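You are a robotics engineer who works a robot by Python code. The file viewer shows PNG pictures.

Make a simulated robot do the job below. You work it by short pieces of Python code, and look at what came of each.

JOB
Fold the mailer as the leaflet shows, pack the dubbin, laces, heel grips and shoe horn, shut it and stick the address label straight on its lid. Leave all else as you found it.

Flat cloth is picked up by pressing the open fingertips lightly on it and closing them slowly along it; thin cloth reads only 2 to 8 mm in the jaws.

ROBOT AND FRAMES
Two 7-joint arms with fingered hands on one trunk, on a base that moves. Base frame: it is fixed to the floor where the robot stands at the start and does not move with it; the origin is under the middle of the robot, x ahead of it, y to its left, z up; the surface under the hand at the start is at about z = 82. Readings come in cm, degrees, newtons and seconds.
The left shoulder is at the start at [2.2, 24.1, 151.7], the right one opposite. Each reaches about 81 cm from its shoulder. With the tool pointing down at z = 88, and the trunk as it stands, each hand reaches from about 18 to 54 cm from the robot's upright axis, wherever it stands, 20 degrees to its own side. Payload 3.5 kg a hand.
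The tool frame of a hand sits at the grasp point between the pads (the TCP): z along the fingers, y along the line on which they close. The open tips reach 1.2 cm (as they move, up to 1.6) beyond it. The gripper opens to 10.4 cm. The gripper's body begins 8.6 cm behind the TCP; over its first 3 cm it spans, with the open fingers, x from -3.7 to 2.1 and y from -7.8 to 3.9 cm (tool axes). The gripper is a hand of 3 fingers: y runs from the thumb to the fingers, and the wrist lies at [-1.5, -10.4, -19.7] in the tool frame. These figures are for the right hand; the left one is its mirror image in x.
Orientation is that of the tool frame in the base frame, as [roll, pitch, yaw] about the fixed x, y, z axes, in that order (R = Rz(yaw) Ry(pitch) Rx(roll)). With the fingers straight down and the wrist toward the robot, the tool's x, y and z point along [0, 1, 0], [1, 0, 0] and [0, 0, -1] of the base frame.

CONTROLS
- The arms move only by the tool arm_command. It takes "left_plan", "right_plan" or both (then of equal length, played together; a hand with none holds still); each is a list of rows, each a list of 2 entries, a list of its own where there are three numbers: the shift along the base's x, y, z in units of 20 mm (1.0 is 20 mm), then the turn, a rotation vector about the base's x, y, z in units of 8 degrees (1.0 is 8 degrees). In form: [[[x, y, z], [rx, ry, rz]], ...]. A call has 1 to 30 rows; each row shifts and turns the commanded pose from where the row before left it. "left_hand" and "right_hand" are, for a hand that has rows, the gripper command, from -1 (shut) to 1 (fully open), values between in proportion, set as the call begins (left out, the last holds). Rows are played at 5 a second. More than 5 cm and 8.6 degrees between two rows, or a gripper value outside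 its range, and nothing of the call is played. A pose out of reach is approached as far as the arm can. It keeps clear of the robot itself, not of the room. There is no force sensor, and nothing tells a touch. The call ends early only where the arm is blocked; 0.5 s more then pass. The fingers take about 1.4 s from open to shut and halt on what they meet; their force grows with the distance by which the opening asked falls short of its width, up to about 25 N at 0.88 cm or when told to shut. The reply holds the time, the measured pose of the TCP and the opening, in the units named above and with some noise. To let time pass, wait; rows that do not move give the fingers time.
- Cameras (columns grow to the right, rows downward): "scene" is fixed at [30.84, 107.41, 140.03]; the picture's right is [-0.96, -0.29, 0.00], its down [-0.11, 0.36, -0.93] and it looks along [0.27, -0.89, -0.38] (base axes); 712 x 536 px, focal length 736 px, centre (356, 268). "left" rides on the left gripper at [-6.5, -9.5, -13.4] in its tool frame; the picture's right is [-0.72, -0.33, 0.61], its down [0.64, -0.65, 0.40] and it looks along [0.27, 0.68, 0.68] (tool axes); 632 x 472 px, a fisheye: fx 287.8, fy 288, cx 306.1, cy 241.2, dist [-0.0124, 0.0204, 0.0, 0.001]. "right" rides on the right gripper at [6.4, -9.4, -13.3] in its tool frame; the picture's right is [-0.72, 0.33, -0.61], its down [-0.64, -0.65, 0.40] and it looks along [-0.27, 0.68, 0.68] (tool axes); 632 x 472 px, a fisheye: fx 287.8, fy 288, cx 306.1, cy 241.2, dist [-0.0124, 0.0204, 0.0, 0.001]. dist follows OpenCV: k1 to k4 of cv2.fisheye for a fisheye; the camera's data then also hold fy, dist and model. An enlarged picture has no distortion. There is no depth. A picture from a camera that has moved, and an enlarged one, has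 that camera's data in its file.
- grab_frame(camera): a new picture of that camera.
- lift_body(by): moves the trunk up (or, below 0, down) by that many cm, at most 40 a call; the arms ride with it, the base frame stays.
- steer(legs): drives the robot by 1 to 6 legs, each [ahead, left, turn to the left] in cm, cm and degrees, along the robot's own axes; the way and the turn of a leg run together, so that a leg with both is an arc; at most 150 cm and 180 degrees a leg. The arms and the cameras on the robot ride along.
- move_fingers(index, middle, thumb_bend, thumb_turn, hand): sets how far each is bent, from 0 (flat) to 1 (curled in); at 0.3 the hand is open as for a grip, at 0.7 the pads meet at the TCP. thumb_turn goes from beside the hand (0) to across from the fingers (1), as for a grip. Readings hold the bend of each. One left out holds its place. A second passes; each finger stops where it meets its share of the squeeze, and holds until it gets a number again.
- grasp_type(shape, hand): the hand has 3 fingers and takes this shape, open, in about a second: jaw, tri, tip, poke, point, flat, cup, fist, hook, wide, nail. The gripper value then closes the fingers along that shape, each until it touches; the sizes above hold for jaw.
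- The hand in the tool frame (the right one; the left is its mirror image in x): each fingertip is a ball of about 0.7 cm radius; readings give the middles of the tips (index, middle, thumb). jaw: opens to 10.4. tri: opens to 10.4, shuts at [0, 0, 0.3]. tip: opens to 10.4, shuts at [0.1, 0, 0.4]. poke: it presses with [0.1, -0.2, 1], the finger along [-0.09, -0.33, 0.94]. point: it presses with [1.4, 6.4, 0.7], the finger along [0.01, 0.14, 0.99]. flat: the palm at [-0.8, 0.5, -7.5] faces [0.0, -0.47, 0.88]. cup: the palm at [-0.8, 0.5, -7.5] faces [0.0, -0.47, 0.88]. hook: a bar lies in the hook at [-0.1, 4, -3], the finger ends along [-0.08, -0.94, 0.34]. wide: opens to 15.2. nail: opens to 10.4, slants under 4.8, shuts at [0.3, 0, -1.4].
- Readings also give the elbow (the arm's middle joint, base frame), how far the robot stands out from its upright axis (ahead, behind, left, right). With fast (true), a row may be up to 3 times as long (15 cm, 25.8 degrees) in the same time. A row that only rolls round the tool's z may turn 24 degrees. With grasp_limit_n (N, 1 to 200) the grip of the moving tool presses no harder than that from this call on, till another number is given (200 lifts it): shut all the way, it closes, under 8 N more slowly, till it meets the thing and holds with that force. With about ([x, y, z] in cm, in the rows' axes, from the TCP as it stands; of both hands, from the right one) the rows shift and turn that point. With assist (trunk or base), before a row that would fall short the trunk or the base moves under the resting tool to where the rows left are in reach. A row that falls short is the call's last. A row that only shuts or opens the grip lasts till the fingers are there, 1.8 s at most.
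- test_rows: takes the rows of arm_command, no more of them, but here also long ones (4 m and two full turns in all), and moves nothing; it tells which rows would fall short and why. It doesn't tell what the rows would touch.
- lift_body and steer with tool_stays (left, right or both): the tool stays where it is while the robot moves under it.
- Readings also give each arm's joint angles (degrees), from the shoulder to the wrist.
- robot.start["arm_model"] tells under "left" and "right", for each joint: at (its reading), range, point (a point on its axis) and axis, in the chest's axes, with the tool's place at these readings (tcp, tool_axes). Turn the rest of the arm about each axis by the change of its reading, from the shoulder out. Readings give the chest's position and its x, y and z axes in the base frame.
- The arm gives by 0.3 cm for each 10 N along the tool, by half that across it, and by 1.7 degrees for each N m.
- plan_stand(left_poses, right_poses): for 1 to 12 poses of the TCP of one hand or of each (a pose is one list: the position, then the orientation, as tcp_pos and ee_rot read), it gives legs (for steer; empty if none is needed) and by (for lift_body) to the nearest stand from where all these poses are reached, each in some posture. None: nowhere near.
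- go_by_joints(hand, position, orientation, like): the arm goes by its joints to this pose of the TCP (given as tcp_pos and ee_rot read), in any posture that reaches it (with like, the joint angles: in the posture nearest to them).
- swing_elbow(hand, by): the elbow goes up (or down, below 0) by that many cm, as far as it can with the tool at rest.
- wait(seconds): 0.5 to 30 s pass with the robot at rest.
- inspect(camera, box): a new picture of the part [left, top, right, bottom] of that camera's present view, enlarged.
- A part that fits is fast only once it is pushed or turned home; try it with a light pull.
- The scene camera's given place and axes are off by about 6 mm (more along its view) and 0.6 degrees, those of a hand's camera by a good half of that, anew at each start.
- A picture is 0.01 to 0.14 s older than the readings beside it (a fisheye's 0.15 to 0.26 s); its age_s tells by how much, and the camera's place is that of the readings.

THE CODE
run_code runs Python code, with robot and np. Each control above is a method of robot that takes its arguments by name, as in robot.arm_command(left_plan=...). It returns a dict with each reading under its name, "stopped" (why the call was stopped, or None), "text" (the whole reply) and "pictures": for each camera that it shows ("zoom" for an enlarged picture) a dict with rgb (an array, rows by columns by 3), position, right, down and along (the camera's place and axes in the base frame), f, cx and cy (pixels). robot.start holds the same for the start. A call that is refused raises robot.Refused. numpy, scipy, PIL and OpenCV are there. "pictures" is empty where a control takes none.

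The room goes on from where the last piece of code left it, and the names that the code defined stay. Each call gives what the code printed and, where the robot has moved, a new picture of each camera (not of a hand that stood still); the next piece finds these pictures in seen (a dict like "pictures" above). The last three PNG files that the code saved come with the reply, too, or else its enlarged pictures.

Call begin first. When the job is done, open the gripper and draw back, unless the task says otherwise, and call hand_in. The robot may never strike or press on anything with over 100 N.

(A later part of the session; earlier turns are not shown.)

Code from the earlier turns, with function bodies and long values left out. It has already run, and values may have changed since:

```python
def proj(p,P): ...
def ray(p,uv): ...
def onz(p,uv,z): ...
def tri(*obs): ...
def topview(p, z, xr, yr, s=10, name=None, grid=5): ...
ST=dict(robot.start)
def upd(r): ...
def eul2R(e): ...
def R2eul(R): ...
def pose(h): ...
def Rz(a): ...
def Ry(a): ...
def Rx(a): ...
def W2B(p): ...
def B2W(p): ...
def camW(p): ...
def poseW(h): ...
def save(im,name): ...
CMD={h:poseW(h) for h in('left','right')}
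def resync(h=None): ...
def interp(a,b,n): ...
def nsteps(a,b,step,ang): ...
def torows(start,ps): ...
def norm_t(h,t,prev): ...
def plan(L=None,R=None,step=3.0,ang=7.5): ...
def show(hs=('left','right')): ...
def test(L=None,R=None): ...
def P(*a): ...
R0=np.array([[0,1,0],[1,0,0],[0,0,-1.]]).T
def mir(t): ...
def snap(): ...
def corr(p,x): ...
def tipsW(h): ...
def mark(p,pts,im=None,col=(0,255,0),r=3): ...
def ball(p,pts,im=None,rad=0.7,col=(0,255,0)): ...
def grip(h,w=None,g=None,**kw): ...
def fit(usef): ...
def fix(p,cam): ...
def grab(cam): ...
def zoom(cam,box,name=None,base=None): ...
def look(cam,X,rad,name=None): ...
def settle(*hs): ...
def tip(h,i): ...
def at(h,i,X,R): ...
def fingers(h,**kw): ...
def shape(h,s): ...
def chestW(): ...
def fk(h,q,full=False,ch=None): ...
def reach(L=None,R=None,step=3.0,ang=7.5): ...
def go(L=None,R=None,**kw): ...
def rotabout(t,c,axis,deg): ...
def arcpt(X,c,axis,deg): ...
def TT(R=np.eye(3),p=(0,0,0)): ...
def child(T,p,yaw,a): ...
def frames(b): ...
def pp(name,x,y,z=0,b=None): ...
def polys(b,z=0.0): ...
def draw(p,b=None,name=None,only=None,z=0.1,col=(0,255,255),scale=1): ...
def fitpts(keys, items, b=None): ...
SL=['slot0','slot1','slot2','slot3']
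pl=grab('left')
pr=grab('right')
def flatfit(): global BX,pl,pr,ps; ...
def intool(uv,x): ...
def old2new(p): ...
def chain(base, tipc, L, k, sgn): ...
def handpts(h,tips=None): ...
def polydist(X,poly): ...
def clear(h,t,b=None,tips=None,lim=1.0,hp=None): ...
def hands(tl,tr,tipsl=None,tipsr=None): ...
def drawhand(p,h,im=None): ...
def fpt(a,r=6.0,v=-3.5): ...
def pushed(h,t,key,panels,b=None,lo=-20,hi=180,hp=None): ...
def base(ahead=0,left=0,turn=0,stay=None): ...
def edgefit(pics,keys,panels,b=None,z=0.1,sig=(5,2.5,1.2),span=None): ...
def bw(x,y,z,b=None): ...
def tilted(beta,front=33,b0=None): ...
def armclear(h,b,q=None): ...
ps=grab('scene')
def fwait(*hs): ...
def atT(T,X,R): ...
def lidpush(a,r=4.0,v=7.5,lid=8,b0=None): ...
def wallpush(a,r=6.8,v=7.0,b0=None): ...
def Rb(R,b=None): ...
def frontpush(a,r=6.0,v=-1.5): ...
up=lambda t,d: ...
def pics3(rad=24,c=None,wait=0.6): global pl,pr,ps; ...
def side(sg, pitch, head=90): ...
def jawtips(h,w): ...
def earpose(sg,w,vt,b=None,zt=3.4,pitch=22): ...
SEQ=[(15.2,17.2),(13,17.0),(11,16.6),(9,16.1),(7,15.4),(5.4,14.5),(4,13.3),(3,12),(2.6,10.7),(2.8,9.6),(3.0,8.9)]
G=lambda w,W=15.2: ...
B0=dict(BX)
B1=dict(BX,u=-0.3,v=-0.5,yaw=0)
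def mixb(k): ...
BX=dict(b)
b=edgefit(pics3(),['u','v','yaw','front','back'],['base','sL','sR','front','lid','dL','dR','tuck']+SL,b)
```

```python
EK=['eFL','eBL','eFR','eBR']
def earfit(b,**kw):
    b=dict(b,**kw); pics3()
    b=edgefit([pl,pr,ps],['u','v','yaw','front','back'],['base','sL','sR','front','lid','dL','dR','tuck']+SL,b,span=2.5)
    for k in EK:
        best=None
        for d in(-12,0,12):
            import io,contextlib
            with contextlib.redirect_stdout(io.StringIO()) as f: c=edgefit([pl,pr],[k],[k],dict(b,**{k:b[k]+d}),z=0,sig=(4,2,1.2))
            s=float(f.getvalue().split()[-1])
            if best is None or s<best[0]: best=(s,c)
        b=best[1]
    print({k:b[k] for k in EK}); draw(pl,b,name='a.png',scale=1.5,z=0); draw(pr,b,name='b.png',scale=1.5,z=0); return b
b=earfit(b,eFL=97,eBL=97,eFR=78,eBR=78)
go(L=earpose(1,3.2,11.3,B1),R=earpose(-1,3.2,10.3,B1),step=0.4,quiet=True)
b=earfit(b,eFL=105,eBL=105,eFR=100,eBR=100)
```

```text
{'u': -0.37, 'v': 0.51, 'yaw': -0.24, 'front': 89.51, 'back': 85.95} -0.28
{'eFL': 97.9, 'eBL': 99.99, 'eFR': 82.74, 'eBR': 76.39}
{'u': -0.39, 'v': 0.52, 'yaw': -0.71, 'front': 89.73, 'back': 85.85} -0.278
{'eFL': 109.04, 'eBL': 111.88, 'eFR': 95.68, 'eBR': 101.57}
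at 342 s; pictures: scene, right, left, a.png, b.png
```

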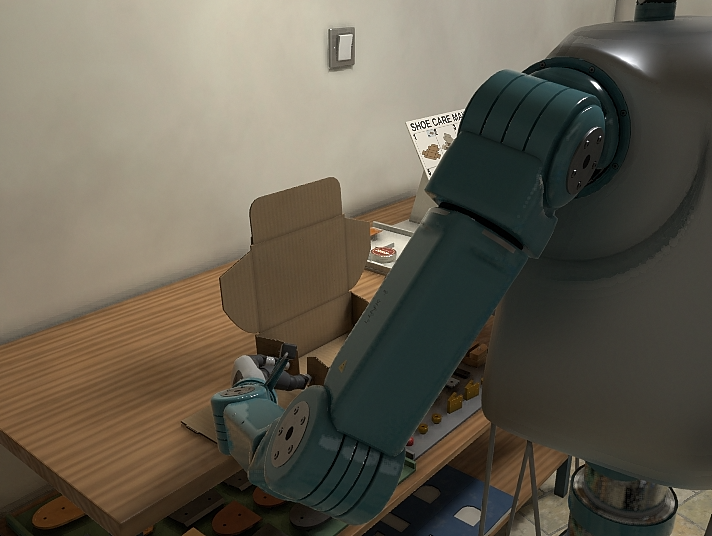

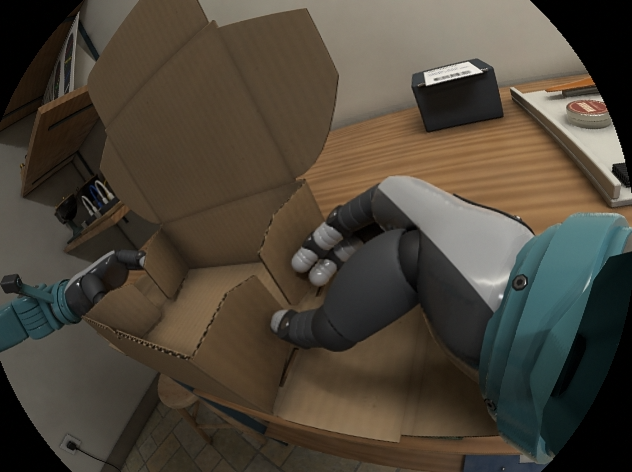

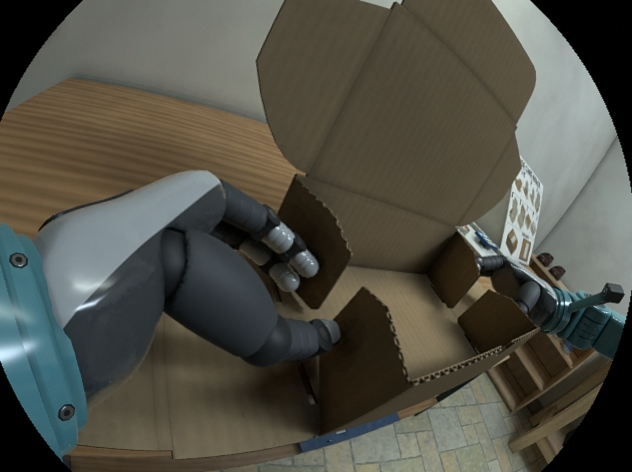

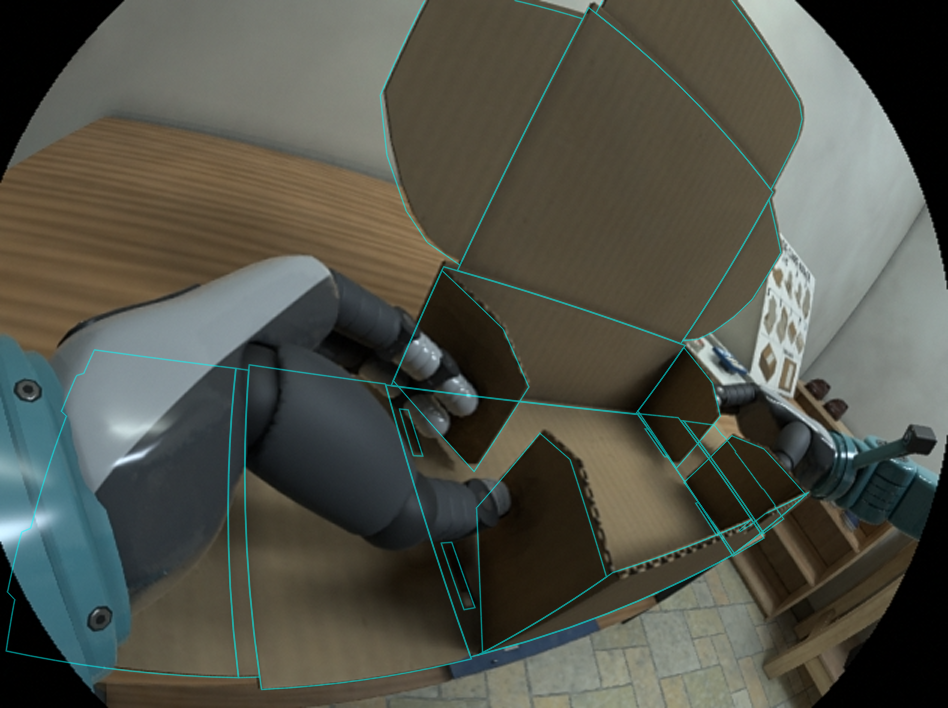

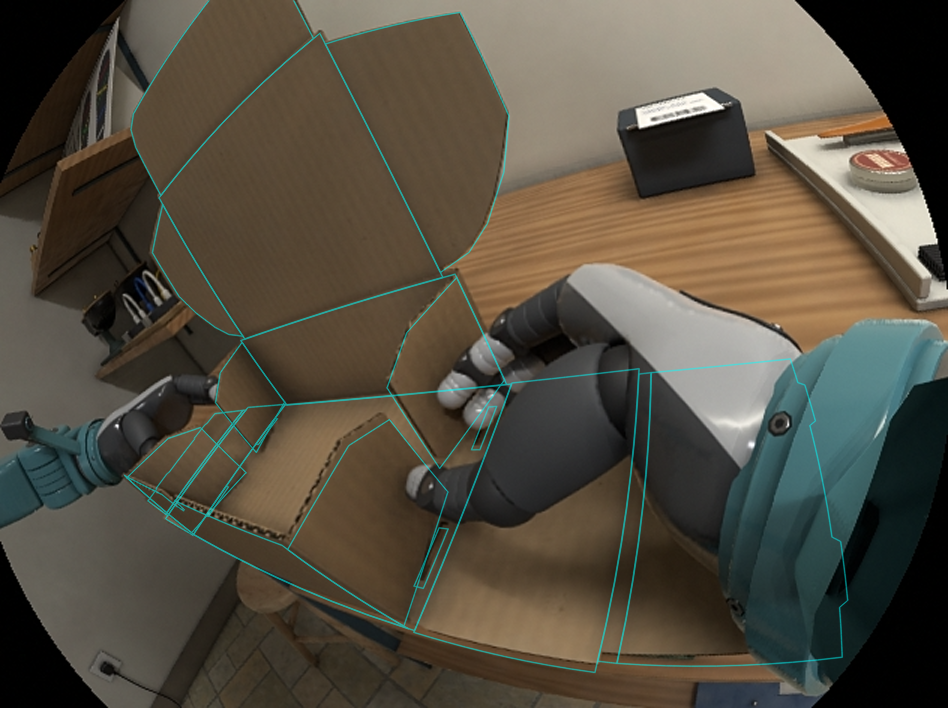

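```python
go(L=earpose(1,3.2,10.4,B1),R=earpose(-1,3.2,8.4,B1),step=0.4,quiet=True)
b=earfit(b,eFL=120,eBL=121,eFR=120,eBR=120)
go(L=earpose(1,3.2,16,B1),R=earpose(-1,3.2,15,B1),step=0.6,quiet=True)
b=earfit(b,eFL=82,eBL=82,eFR=82,eBR=82)
```

```text
{'u': -0.53, 'v': 0.62, 'yaw': -0.85, 'front': 90.85, 'back': 84.65} -0.247
{'eFL': 119.36, 'eBL': 120.57, 'eFR': 114.16, 'eBR': 120.72}
{'u': -0.51, 'v': 0.57, 'yaw': -0.41, 'front': 87.16, 'back': 83.12} -0.307
{'eFL': 83.52, 'eBL': 84.77, 'eFR': 75.41, 'eBR': 80.44}
at 348 s; pictures: scene, right, left, a.png, b.png
```

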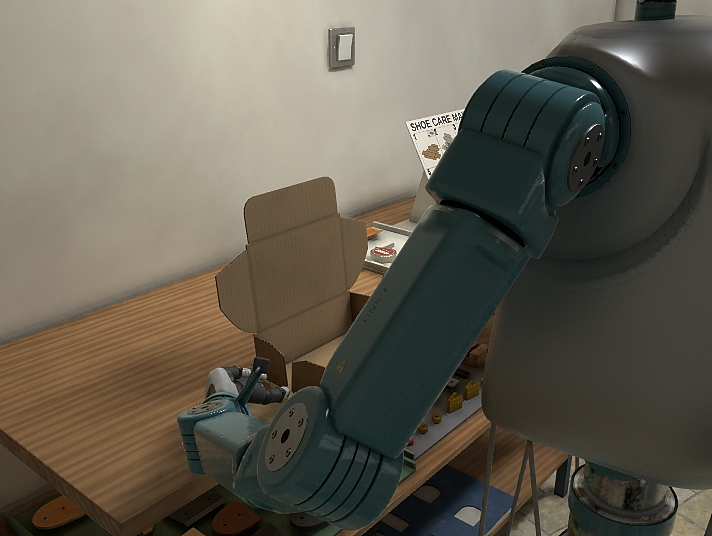

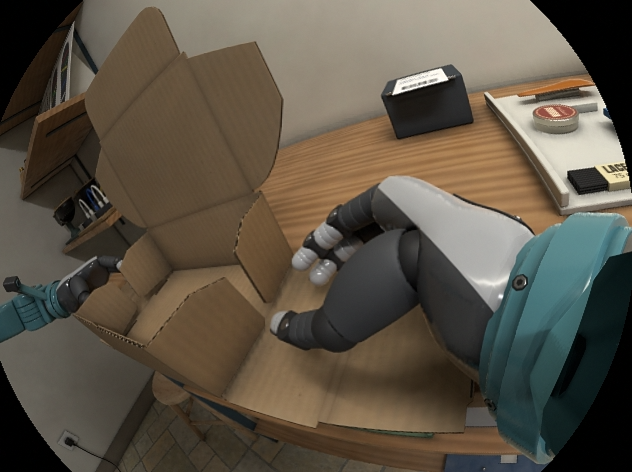

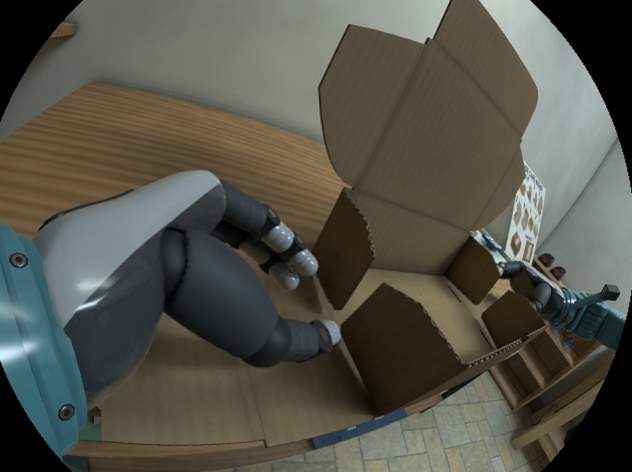

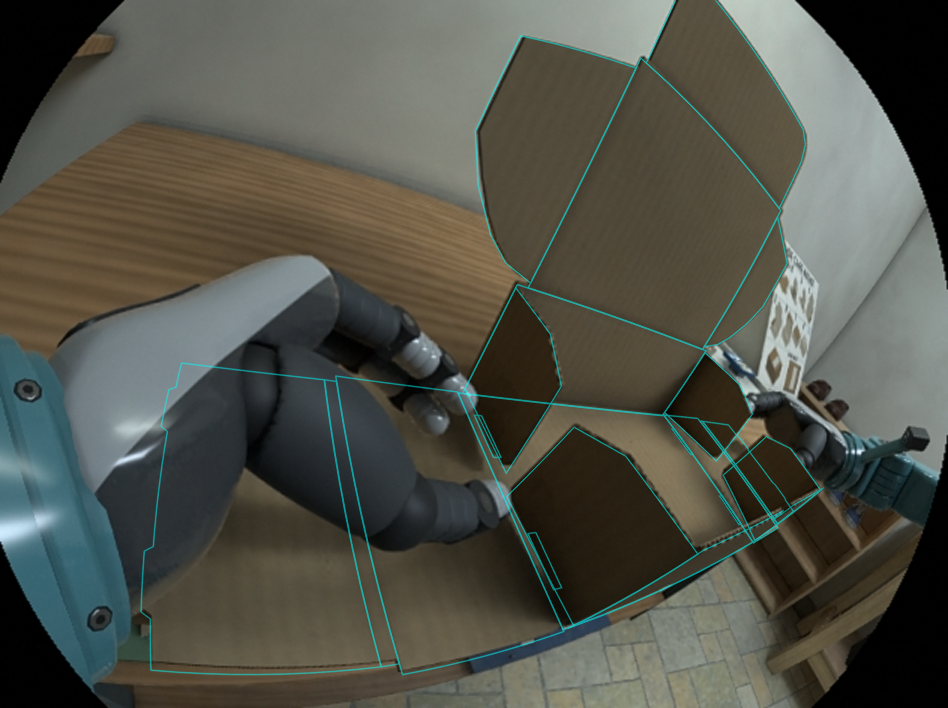

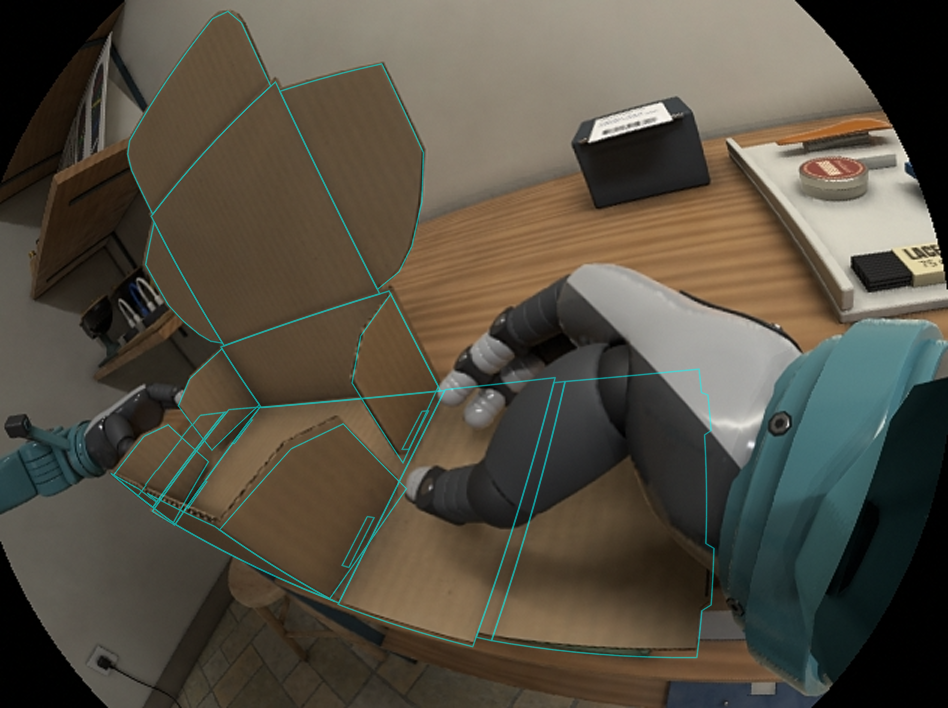

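```python
BX=dict(b,eFR=80,front=88)
go(L=[up(CMD['left'],(0,8,6)),(P(-8,32,12),Rz(-50)@R0)],R=[up(CMD['right'],(0,-8,6)),(P(-8,-26,14),Rz(50)@R0)])
def paddle(h):
    shape(h,'flat'); fwait(h); upd(robot.move_fingers(hand=h,thumb_turn=0.65,thumb_bend=0.6)); fwait(h); upd(robot.move_fingers(hand=h,thumb_bend=1.0)); fwait(h)
paddle('left'); shape('right','jaw'); grip('right',5); fwait('right')
hpL=handpts('left'); hpR=handpts('right')
def holdpose(h,z=1.05):
    sg=1 if h=='right' else -1
    return (bw(0.3,sg*2.0,z),Rb(Rz(sg*50)@R0))
def lift_side(h,a,r=10.3):
    sg=1 if h=='left' else -1; k=np.clip((a-12)/30,0,1); T=np.array(ST[h+'_fingertips'])[1]
    u=-5.75+3.7*k; R=Rb(Rz(-sg*(28+27*k))@Ry(-3)@R0); A=np.radians(a)
    return atT(T,bw(u,sg*(11.27+r*np.cos(A)+0.9*np.sin(A)),0.18+r*np.sin(A)-0.9*np.cos(A)),R)
print(clear('right',holdpose('right'),hp=hpR,lim=2))
for a in(-8,0,10,20,30,45,60,75):
    t=lift_side('left',a); print(a,t[0],pushed('left',t,'sL',['sL','iL'],hp=hpL,hi=100),{k:v for k,v in clear('left',t,dict(BX,sL=max(a,0)),hp=hpL,lim=1).items() if k not in('sL','iL','bL')})
t0=lift_side('left',-10)
pathL=[up(t0,(-4.5,2,9)),up(t0,(-4.5,2,0)),t0]+[lift_side('left',a) for a in range(-5,80,5)]
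print(reach(L=pathL)); print(reach(R=[up(holdpose('right'),(0,0,11)),holdpose('right')]))
```

```text
left p [-7.83 32.09 12.13] err [0.17 0.09 0.13] ang 0.6 w 3.34 q [ 21  82 -40 117  86 -38 -25]
right p [ -8.01 -25.85  13.78] err [-0.01  0.15 -0.22] ang 0.2 w 3.48 q [ 28  73 -43 125  71 -48  -6]
left [[-1.08, 9.41, -2.24], [1.18, 9.96, -1.25], [-4.5, 5.43, -4.55]] [0.02, 0.05, 0.71, 0.17]
left [[-1.12, 9.6, -2.56], [1.07, 10.58, -2.0], [-4.01, 5.68, -4.66]] [0.0, 0.0, 0.7, 0.0]
left [[-1.12, 9.6, -2.56], [1.07, 10.58, -2.0], [-5.89, -2.08, -1.02]] [0.0, 0.0, 0.39, 0.4]
left [[-1.12, 9.6, -2.56], [1.07, 10.58, -2.0], [-3.67, 4.04, -5.01]] [0.0, 0.0, 0.97, 0.06]
right [[0.58, 5.65, 0.41], [-1.09, 5.75, 0.46], [-0.07, -5.8, 0.18]] [0.32, 0.31, 0.31, 0.97]
right w 4.86 tips [[0.56, 3.17, 0.39], [-1.11, 3.24, 0.32], [-0.05, -3.25, 0.26]] bend [0.51, 0.51, 0.52, 1.0]
right [[0.56, 3.17, 0.39], [-1.11, 3.24, 0.32], [-0.05, -3.25, 0.26]] [0.51, 0.51, 0.52, 1.0]
{'base': ('i3', -0.4), 'table': ('i3', -0.0)}
-8 [-15.82  25.99  -4.7 ] (0, {'iL': ('m2', -0.0)}) {'table': ('m3', 0.3)}
0 [-15.82  26.22  -3.27] (6, {'iL': ('m2', -0.2)}) {'table': ('m3', 0.3)}
10 [-15.82  26.22  -1.47] (16, {'iL': ('m2', -0.1)}) {'table': ('m3', 0.8)}
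20 [-14.25  27.08   0.31] (30, {'iL': ('i3', -0.0)}) {}
30 [-12.09  27.82   2.  ] (42, {'iL': ('i2', -0.0)}) {}
45 [-9.24 27.78  4.28] (52, {'iL': ('i1', -0.1)}) {}
60 [-9.26 25.79  6.1 ] (64, {'iL': ('i2', -0.3)}) {}
75 [-9.27 23.39  7.35] (78, {'iL': ('i3', -0.3)}) {}
every row is in reach
left fingertips at the last pose, as now bent (base frame): [[65.2, 25.6, 92.4], [67.5, 25.1, 91.9], [61.1, 30.5, 94.2]]
every row is in reach
right fingertips at the last pose, as now bent (base frame): [[67.2, 14.5, 82.4], [68.0, 13.0, 82.4], [61.7, 11.0, 82.5]]
at 368 s; pictures: scene, right, left
```

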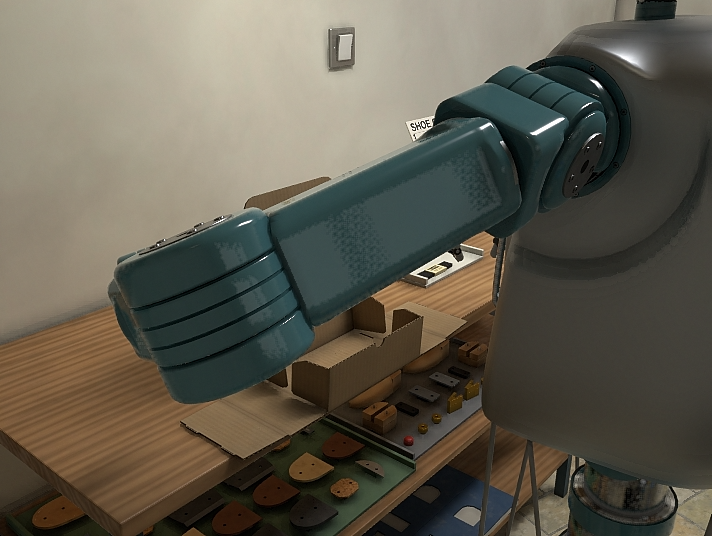

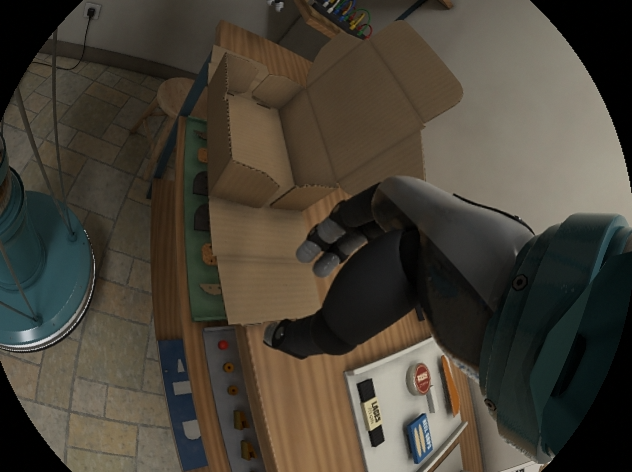

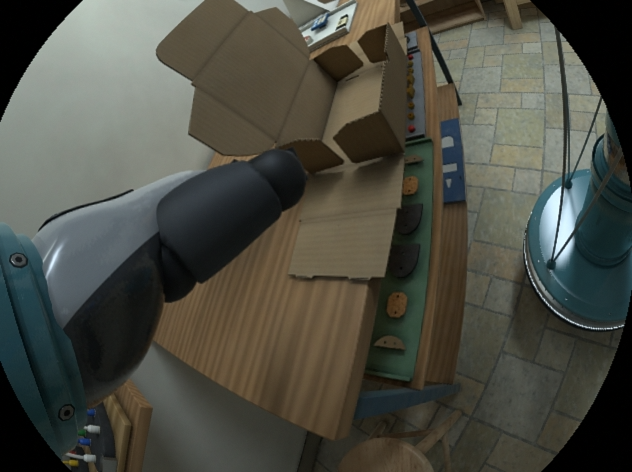

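```python
th=holdpose('right')
go(R=[up(th,(-3,-6,12)),up(th,(0,0,9)),up(th,(0,0,2))]); settle('right'); go(R=up(th,(0,0,-0.1)),step=0.7)
go(L=pathL[:2]); settle('left'); go(L=pathL[2:12],step=0.8,ang=5)
pics3(); draw(pl,dict(BX,sL=45),name='a.png'); draw(pr,dict(BX,sL=45),name='b.png')
```

```text
right p [-0.11  2.77  2.81] err [ 0.08  0.2  -0.24] ang 0.5 w 4.85 q [ 42  14 -63  87  33 -57  10]
right p [-0.18  2.53  3.06] err [ 0.02 -0.04  0.01] ang 0.2 w 4.85 q [ 42  14 -63  88  32 -58  11]
right p [-0.21  2.57  1.47] err [-0.02 -0.    0.52] ang 0.1 w 4.98 q [ 41  14 -63  85  32 -55  10]
left p [-20.17  27.95  -4.98] err [0.15 0.04 0.07] ang 0.1 w 5.04 q [ -8  69 -52 117 -20 -24  70]
left p [-20.21  27.91  -5.12] err [ 0.11  0.01 -0.07] ang 0.3 w 5.04 q [ -8  69 -52 117 -20 -24  70]
left p [-11.13  28.08   2.72] err [-0.19  0.06 -0.08] ang 0.5 w 4.96 q [ 47  76 -88 114  59 -16  -3]
at 382 s; pictures: scene, right, left, a.png, b.png
```

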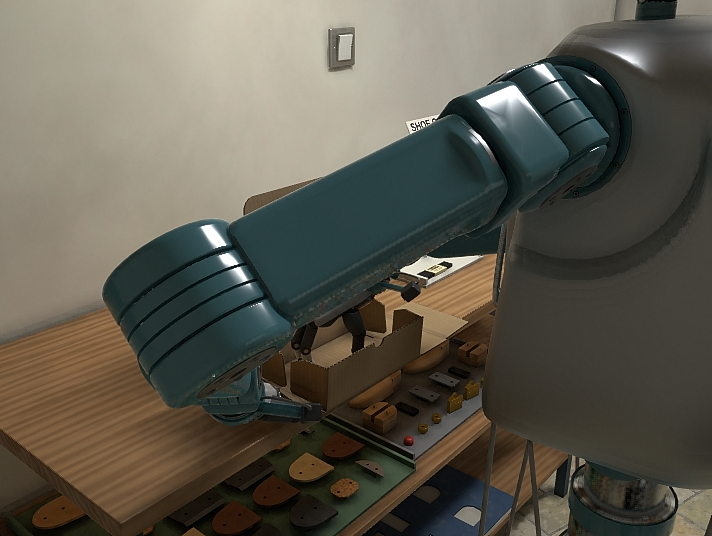

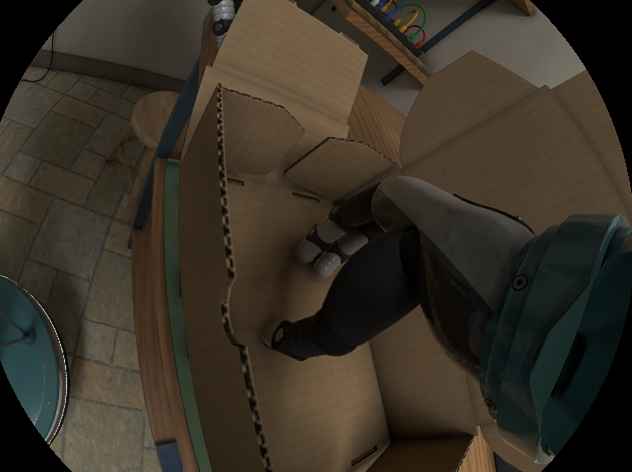

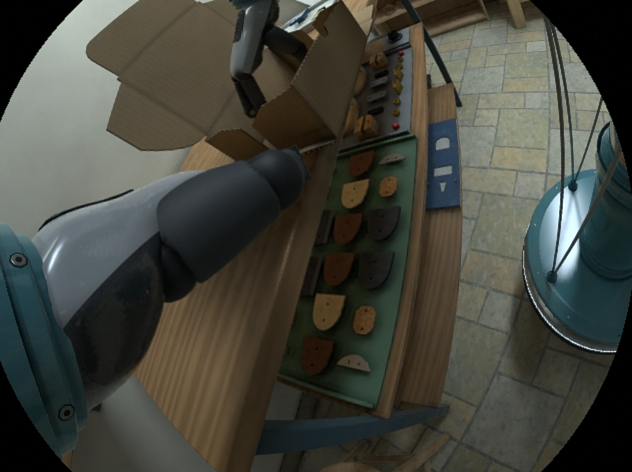

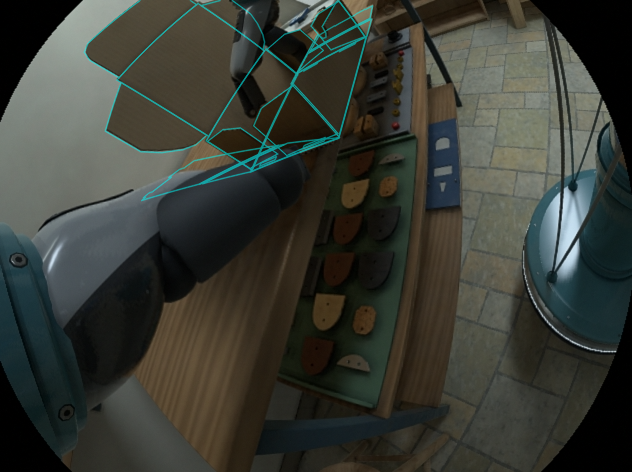

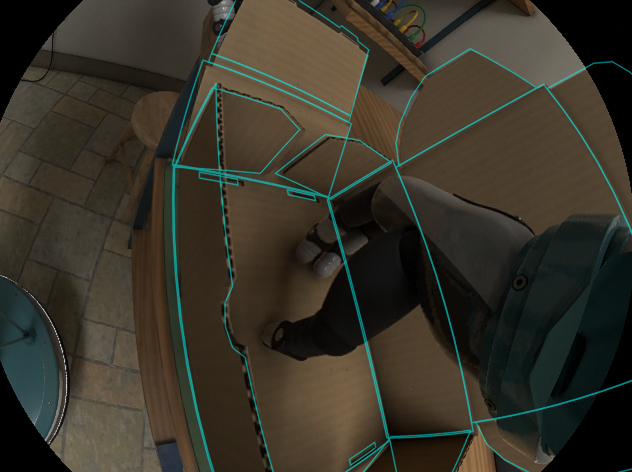

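```python
go(L=pathL[12:]+[lift_side('left',a) for a in(80,85,89)],step=0.8,ang=5)
pics3(); b=dict(BX,sL=88,bL=4,iL=4,eFL=90,eBL=90)
b=edgefit([pl,pr,ps],['u','v','yaw','sL','iL'],['base','sL','iL','front','lid','dL','dR','tuck'],b)
draw(pl,b,name='a.png',scale=1.5); draw(pr,b,name='b.png',scale=1.5); show()
```

```text
left p [-9.36 20.95  8.08] err [-0.03 -0.05 -0.03] ang 0.4 w 5.0 q [ 58  71 -88 122  58 -29   4]
{'u': -0.4, 'v': 0.55, 'yaw': -1.51, 'sL': 86.51, 'iL': 11.01} -0.234
left p [-9.37 20.95  8.06] err [-0.04 -0.05 -0.05] ang 0.4 w 5.05 q [ 58  71 -88 122  58 -29   4]
right p [-0.26  2.71  1.51] err [-0.07  0.14  0.56] ang 0.2 w 4.97 q [ 41  14 -63  85  32 -55  10]
at 388 s; pictures: scene, left, a.png, b.png
```

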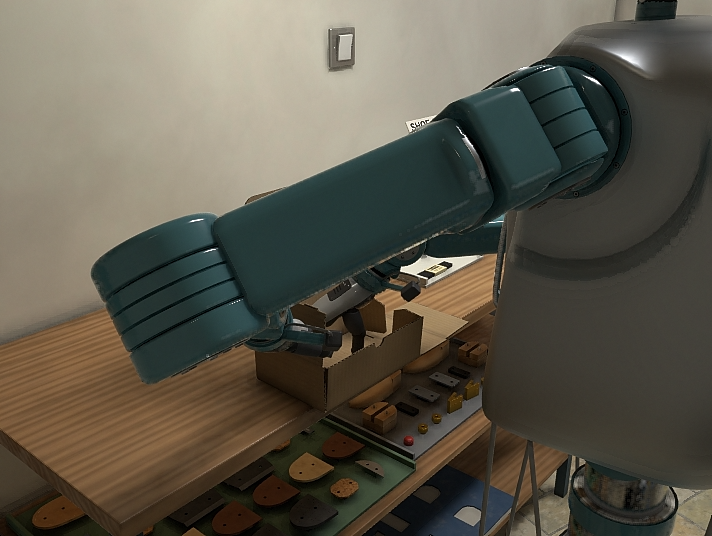

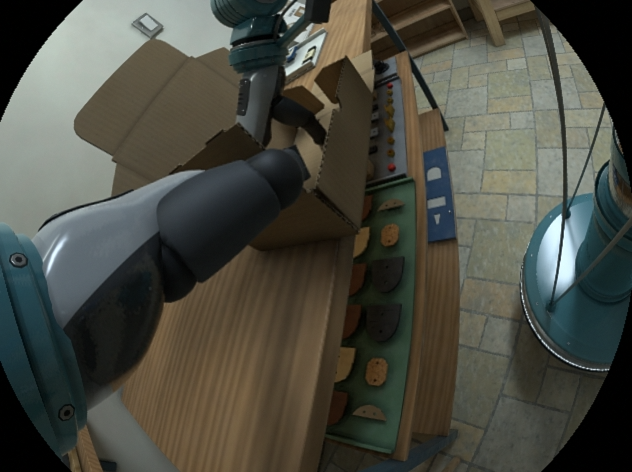

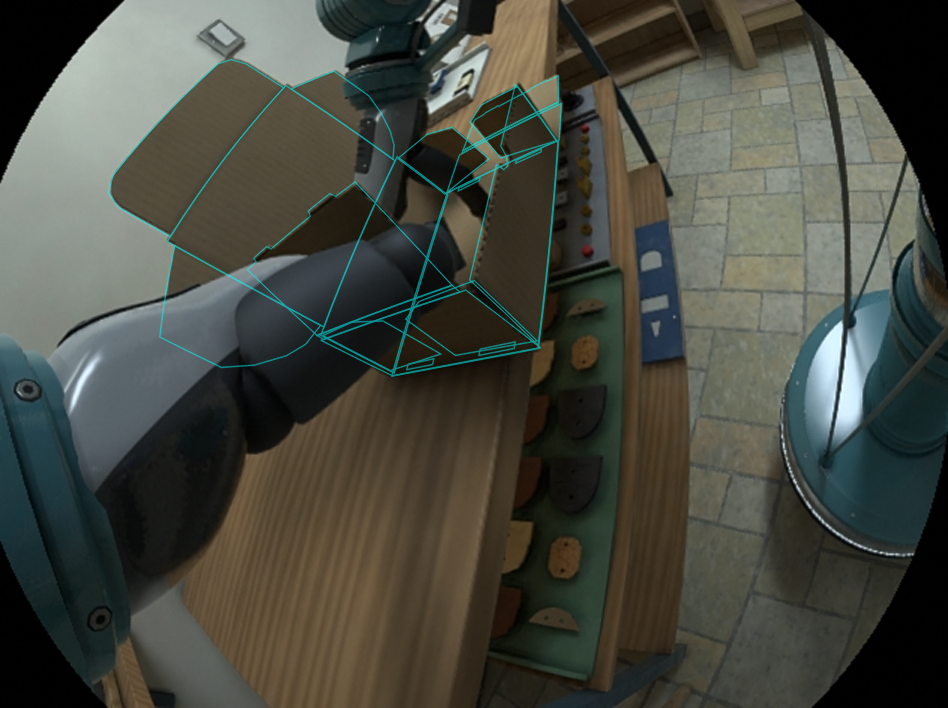

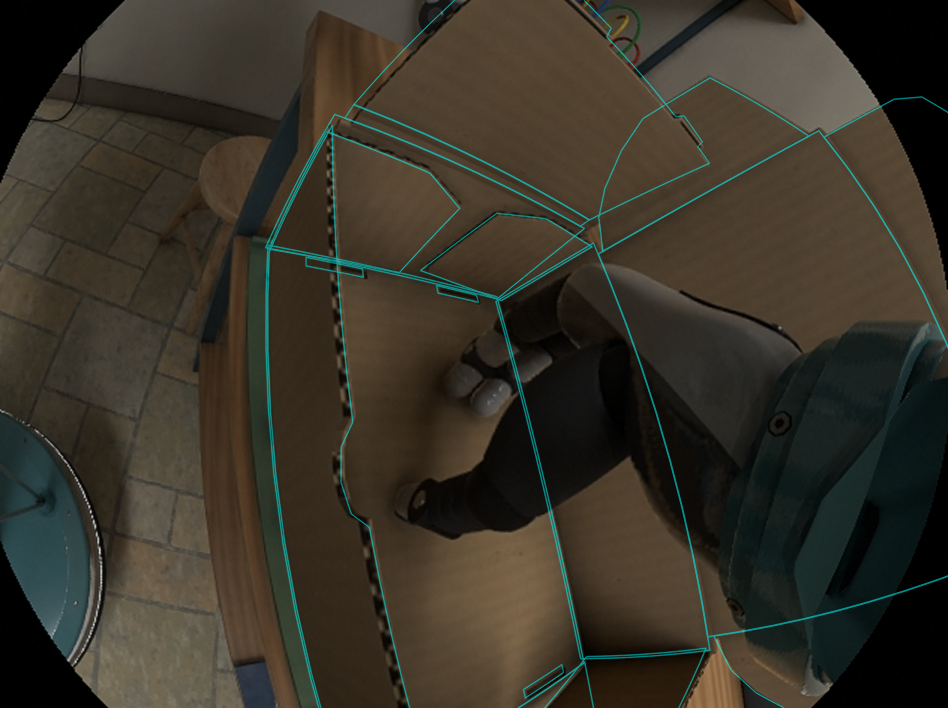

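```python
BX=dict(b,sL=52,bL=0,iL=0,eFL=85,eBL=85)
go(L=[lift_side('left',a) for a in(75,60,45,35)],step=1.2); go(L=[up(CMD['left'],(-6,8,2)),(P(-10,34,16),Rz(-50)@R0)])
go(R=[up(CMD['right'],(0,0,2)),up(CMD['right'],(0,-2,11)),(P(-12,-30,12),Rz(40)@R0)],step=2)
upd(robot.grasp_type(shape='jaw',hand='left')); shape('right','flat'); grip('left',5); fwait('left','right')
b=edgefit(pics3(),['u','v','yaw','sL','front','back'],['base','sL','iL','sR','iR','front','lid','dL','dR','tuck'],BX); BX=dict(b)
draw(ps,b,name='a.png'); draw(pr,b,name='b.png',scale=1.5)
hpL=handpts('left'); hpR=handpts('right')
t0=lift_side('right',-10)
pathR=[up(t0,(-4.5,-2,9)),up(t0,(-4.5,-2,0)),t0]+[lift_side('right',a) for a in range(-5,90,5)]+[lift_side('right',89)]
for a in(-8,10,30,60,89):
    t=lift_side('right',a); print(a,pushed('right',t,'sR',['sR','iR'],hp=hpR,hi=110),{k:v for k,v in clear('right',t,dict(BX,sR=max(a,0)),hp=hpR,lim=1).items() if k not in('sR','iR','bR')})
print(clear('left',holdpose('left'),hp=hpL,lim=2)); print(reach(R=pathR))
```

```text
left p [-10.38  28.26   2.9 ] err [-0.03 -0.   -0.1 ] ang 0.3 w 5.07 q [ 52  76 -93 113  67 -16 -10]
left p [-10.08  33.97  15.97] err [-0.08 -0.03 -0.03] ang 0.3 w 5.01 q [ 59  93 -77 122  98 -36 -30]
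right p [-12.06 -30.03  12.05] err [-0.06 -0.03  0.05] ang 0.1 w 5.02 q [ 16  88 -43 131  59 -31  12]
right [[1.06, 9.47, -2.16], [-1.07, 10.03, -1.24], [4.7, 5.32, -4.53]] [0.0, 0.05, 0.34, 0.2]
left w 4.84 tips [[-0.63, 3.04, 0.37], [1.08, 3.23, 0.42], [0.02, -3.26, 0.34]] bend [0.51, 0.51, 0.52, 1.0]
left [[-0.65, 3.19, 0.41], [1.08, 3.23, 0.42], [0.0, -3.28, 0.32]] [0.51, 0.51, 0.51, 1.0]
right [[1.11, 9.41, -2.09], [-1.11, 10.56, -1.95], [3.98, 5.64, -4.71]] [0.01, 0.0, 0.71, 0.0]
{'u': -0.28, 'v': 0.45, 'yaw': -1.37, 'sL': 56.0, 'front': 86.41, 'back': 82.73} -0.345
-8 (0, {'iR': ('m2', -0.0)}) {'table': ('m3', 0.7)}
10 (16, {'iR': ('m2', -0.1)}) {}
30 (38, {'iR': ('i2', -0.3)}) {}
60 (62, {'iR': ('i2', -0.3)}) {}
89 (92, {'iR': ('i3', -0.1)}) {}
{'base': ('m3', -0.4), 'table': ('m3', -0.1)}
every row is in reach
right fingertips at the last pose, as now bent (base frame): [[54.6, 1.3, 92.5], [56.8, 0.0, 92.4], [49.7, 1.7, 94.9]]
at 403 s; pictures: scene, right, left, a.png, b.png
```

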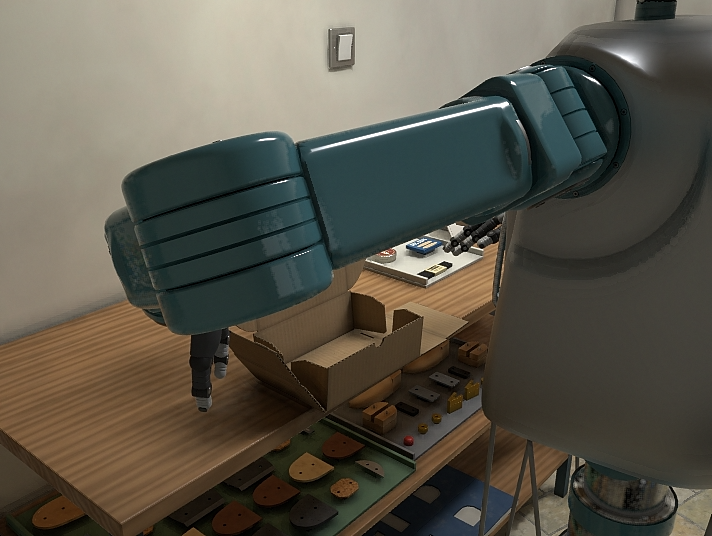

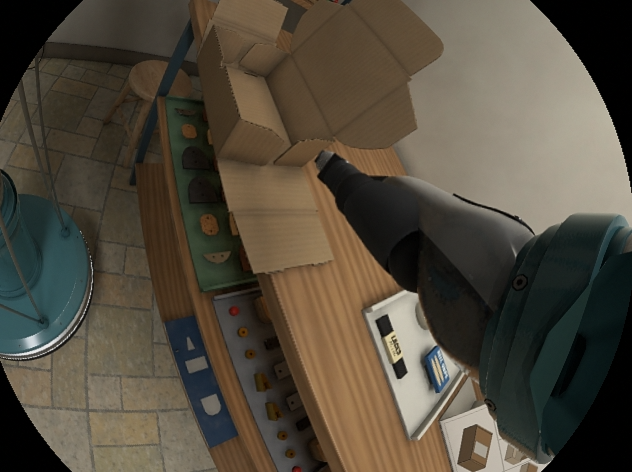

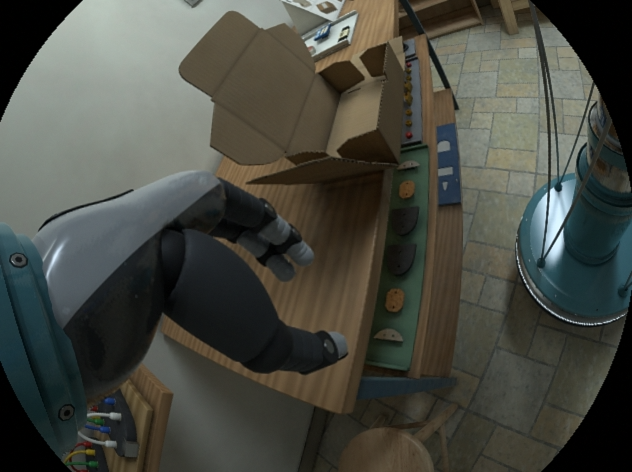

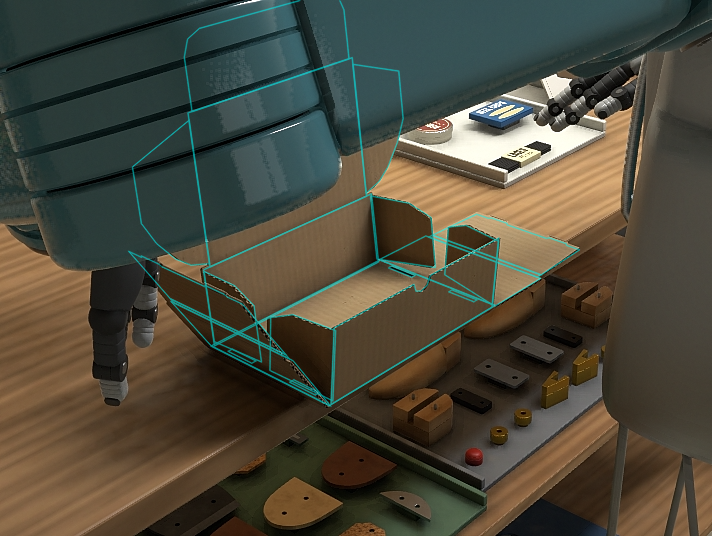

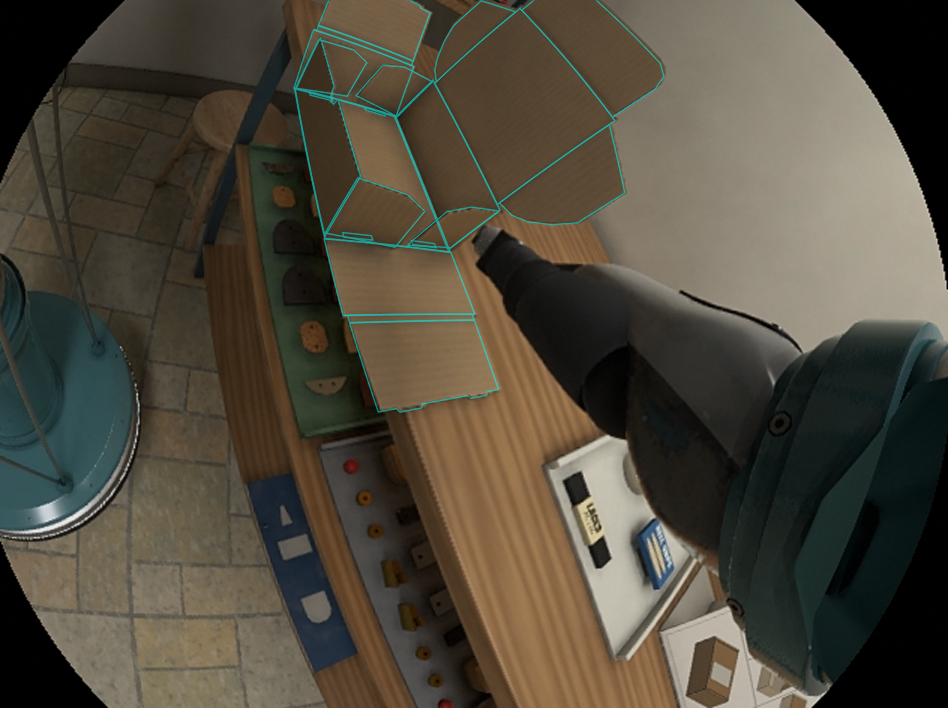

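```python
th=holdpose('left')
go(L=[up(th,(-4,18,16)),up(th,(-1,2,12)),up(th,(0,0,8)),up(th,(0,0,2))]); settle('left'); go(L=up(th,(0,0,-0.1)),step=0.7)
go(R=pathR[:2]); settle('right'); go(R=pathR[2:],step=0.8,ang=5)
pics3(); b=dict(BX,sR=87,bR=4,iR=4,eFR=90,eBR=90)
b=edgefit([pl,pr,ps],['u','v','yaw','sR','iR'],['base','sR','iR','front','lid','dL','dR','tuck'],b)
draw(pl,b,name='a.png',scale=1.5); draw(pr,b,name='b.png',scale=1.5); show()
```

```text
left p [ 0.01 -1.69  2.92] err [ 0.04 -0.14 -0.13] ang 0.2 w 4.95 q [ 59  21 -86  89  41 -45  26]
left p [-0.06 -1.56  2.91] err [-0.03 -0.   -0.14] ang 0.3 w 4.95 q [ 59  22 -87  89  42 -46  26]
left p [-0.11 -1.56  1.41] err [-0.08 -0.    0.46] ang 0.1 w 4.95 q [ 57  21 -87  86  41 -44  25]
right p [-20.86 -26.43  -4.92] err [ 0.01 -0.08  0.07] ang 0.1 w 0.0 q [ -6  67 -56 119 -21 -30  70]
right p [-20.87 -26.34  -5.09] err [-0.    0.01 -0.1 ] ang 0.1 w 0.0 q [ -6  67 -56 119 -21 -30  70]
right p [ -9.83 -19.6    7.9 ] err [-0.12 -0.   -0.06] ang 0.3 w 0.0 q [ 51  68 -82 124  51 -33  11]
{'u': -0.45, 'v': 0.42, 'yaw': -1.07, 'sR': 89.75, 'iR': 7.56} -0.219
left p [-0.06 -1.63  1.49] err [-0.03 -0.07  0.54] ang 0.1 w 5.06 q [ 58  21 -88  86  41 -43  26]
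right p [ -9.84 -19.58   7.92] err [-0.13  0.02 -0.04] ang 0.3 w 9.59 q [ 51  68 -82 124  51 -33  11]
at 424 s; pictures: scene, right, left, a.png, b.png
```

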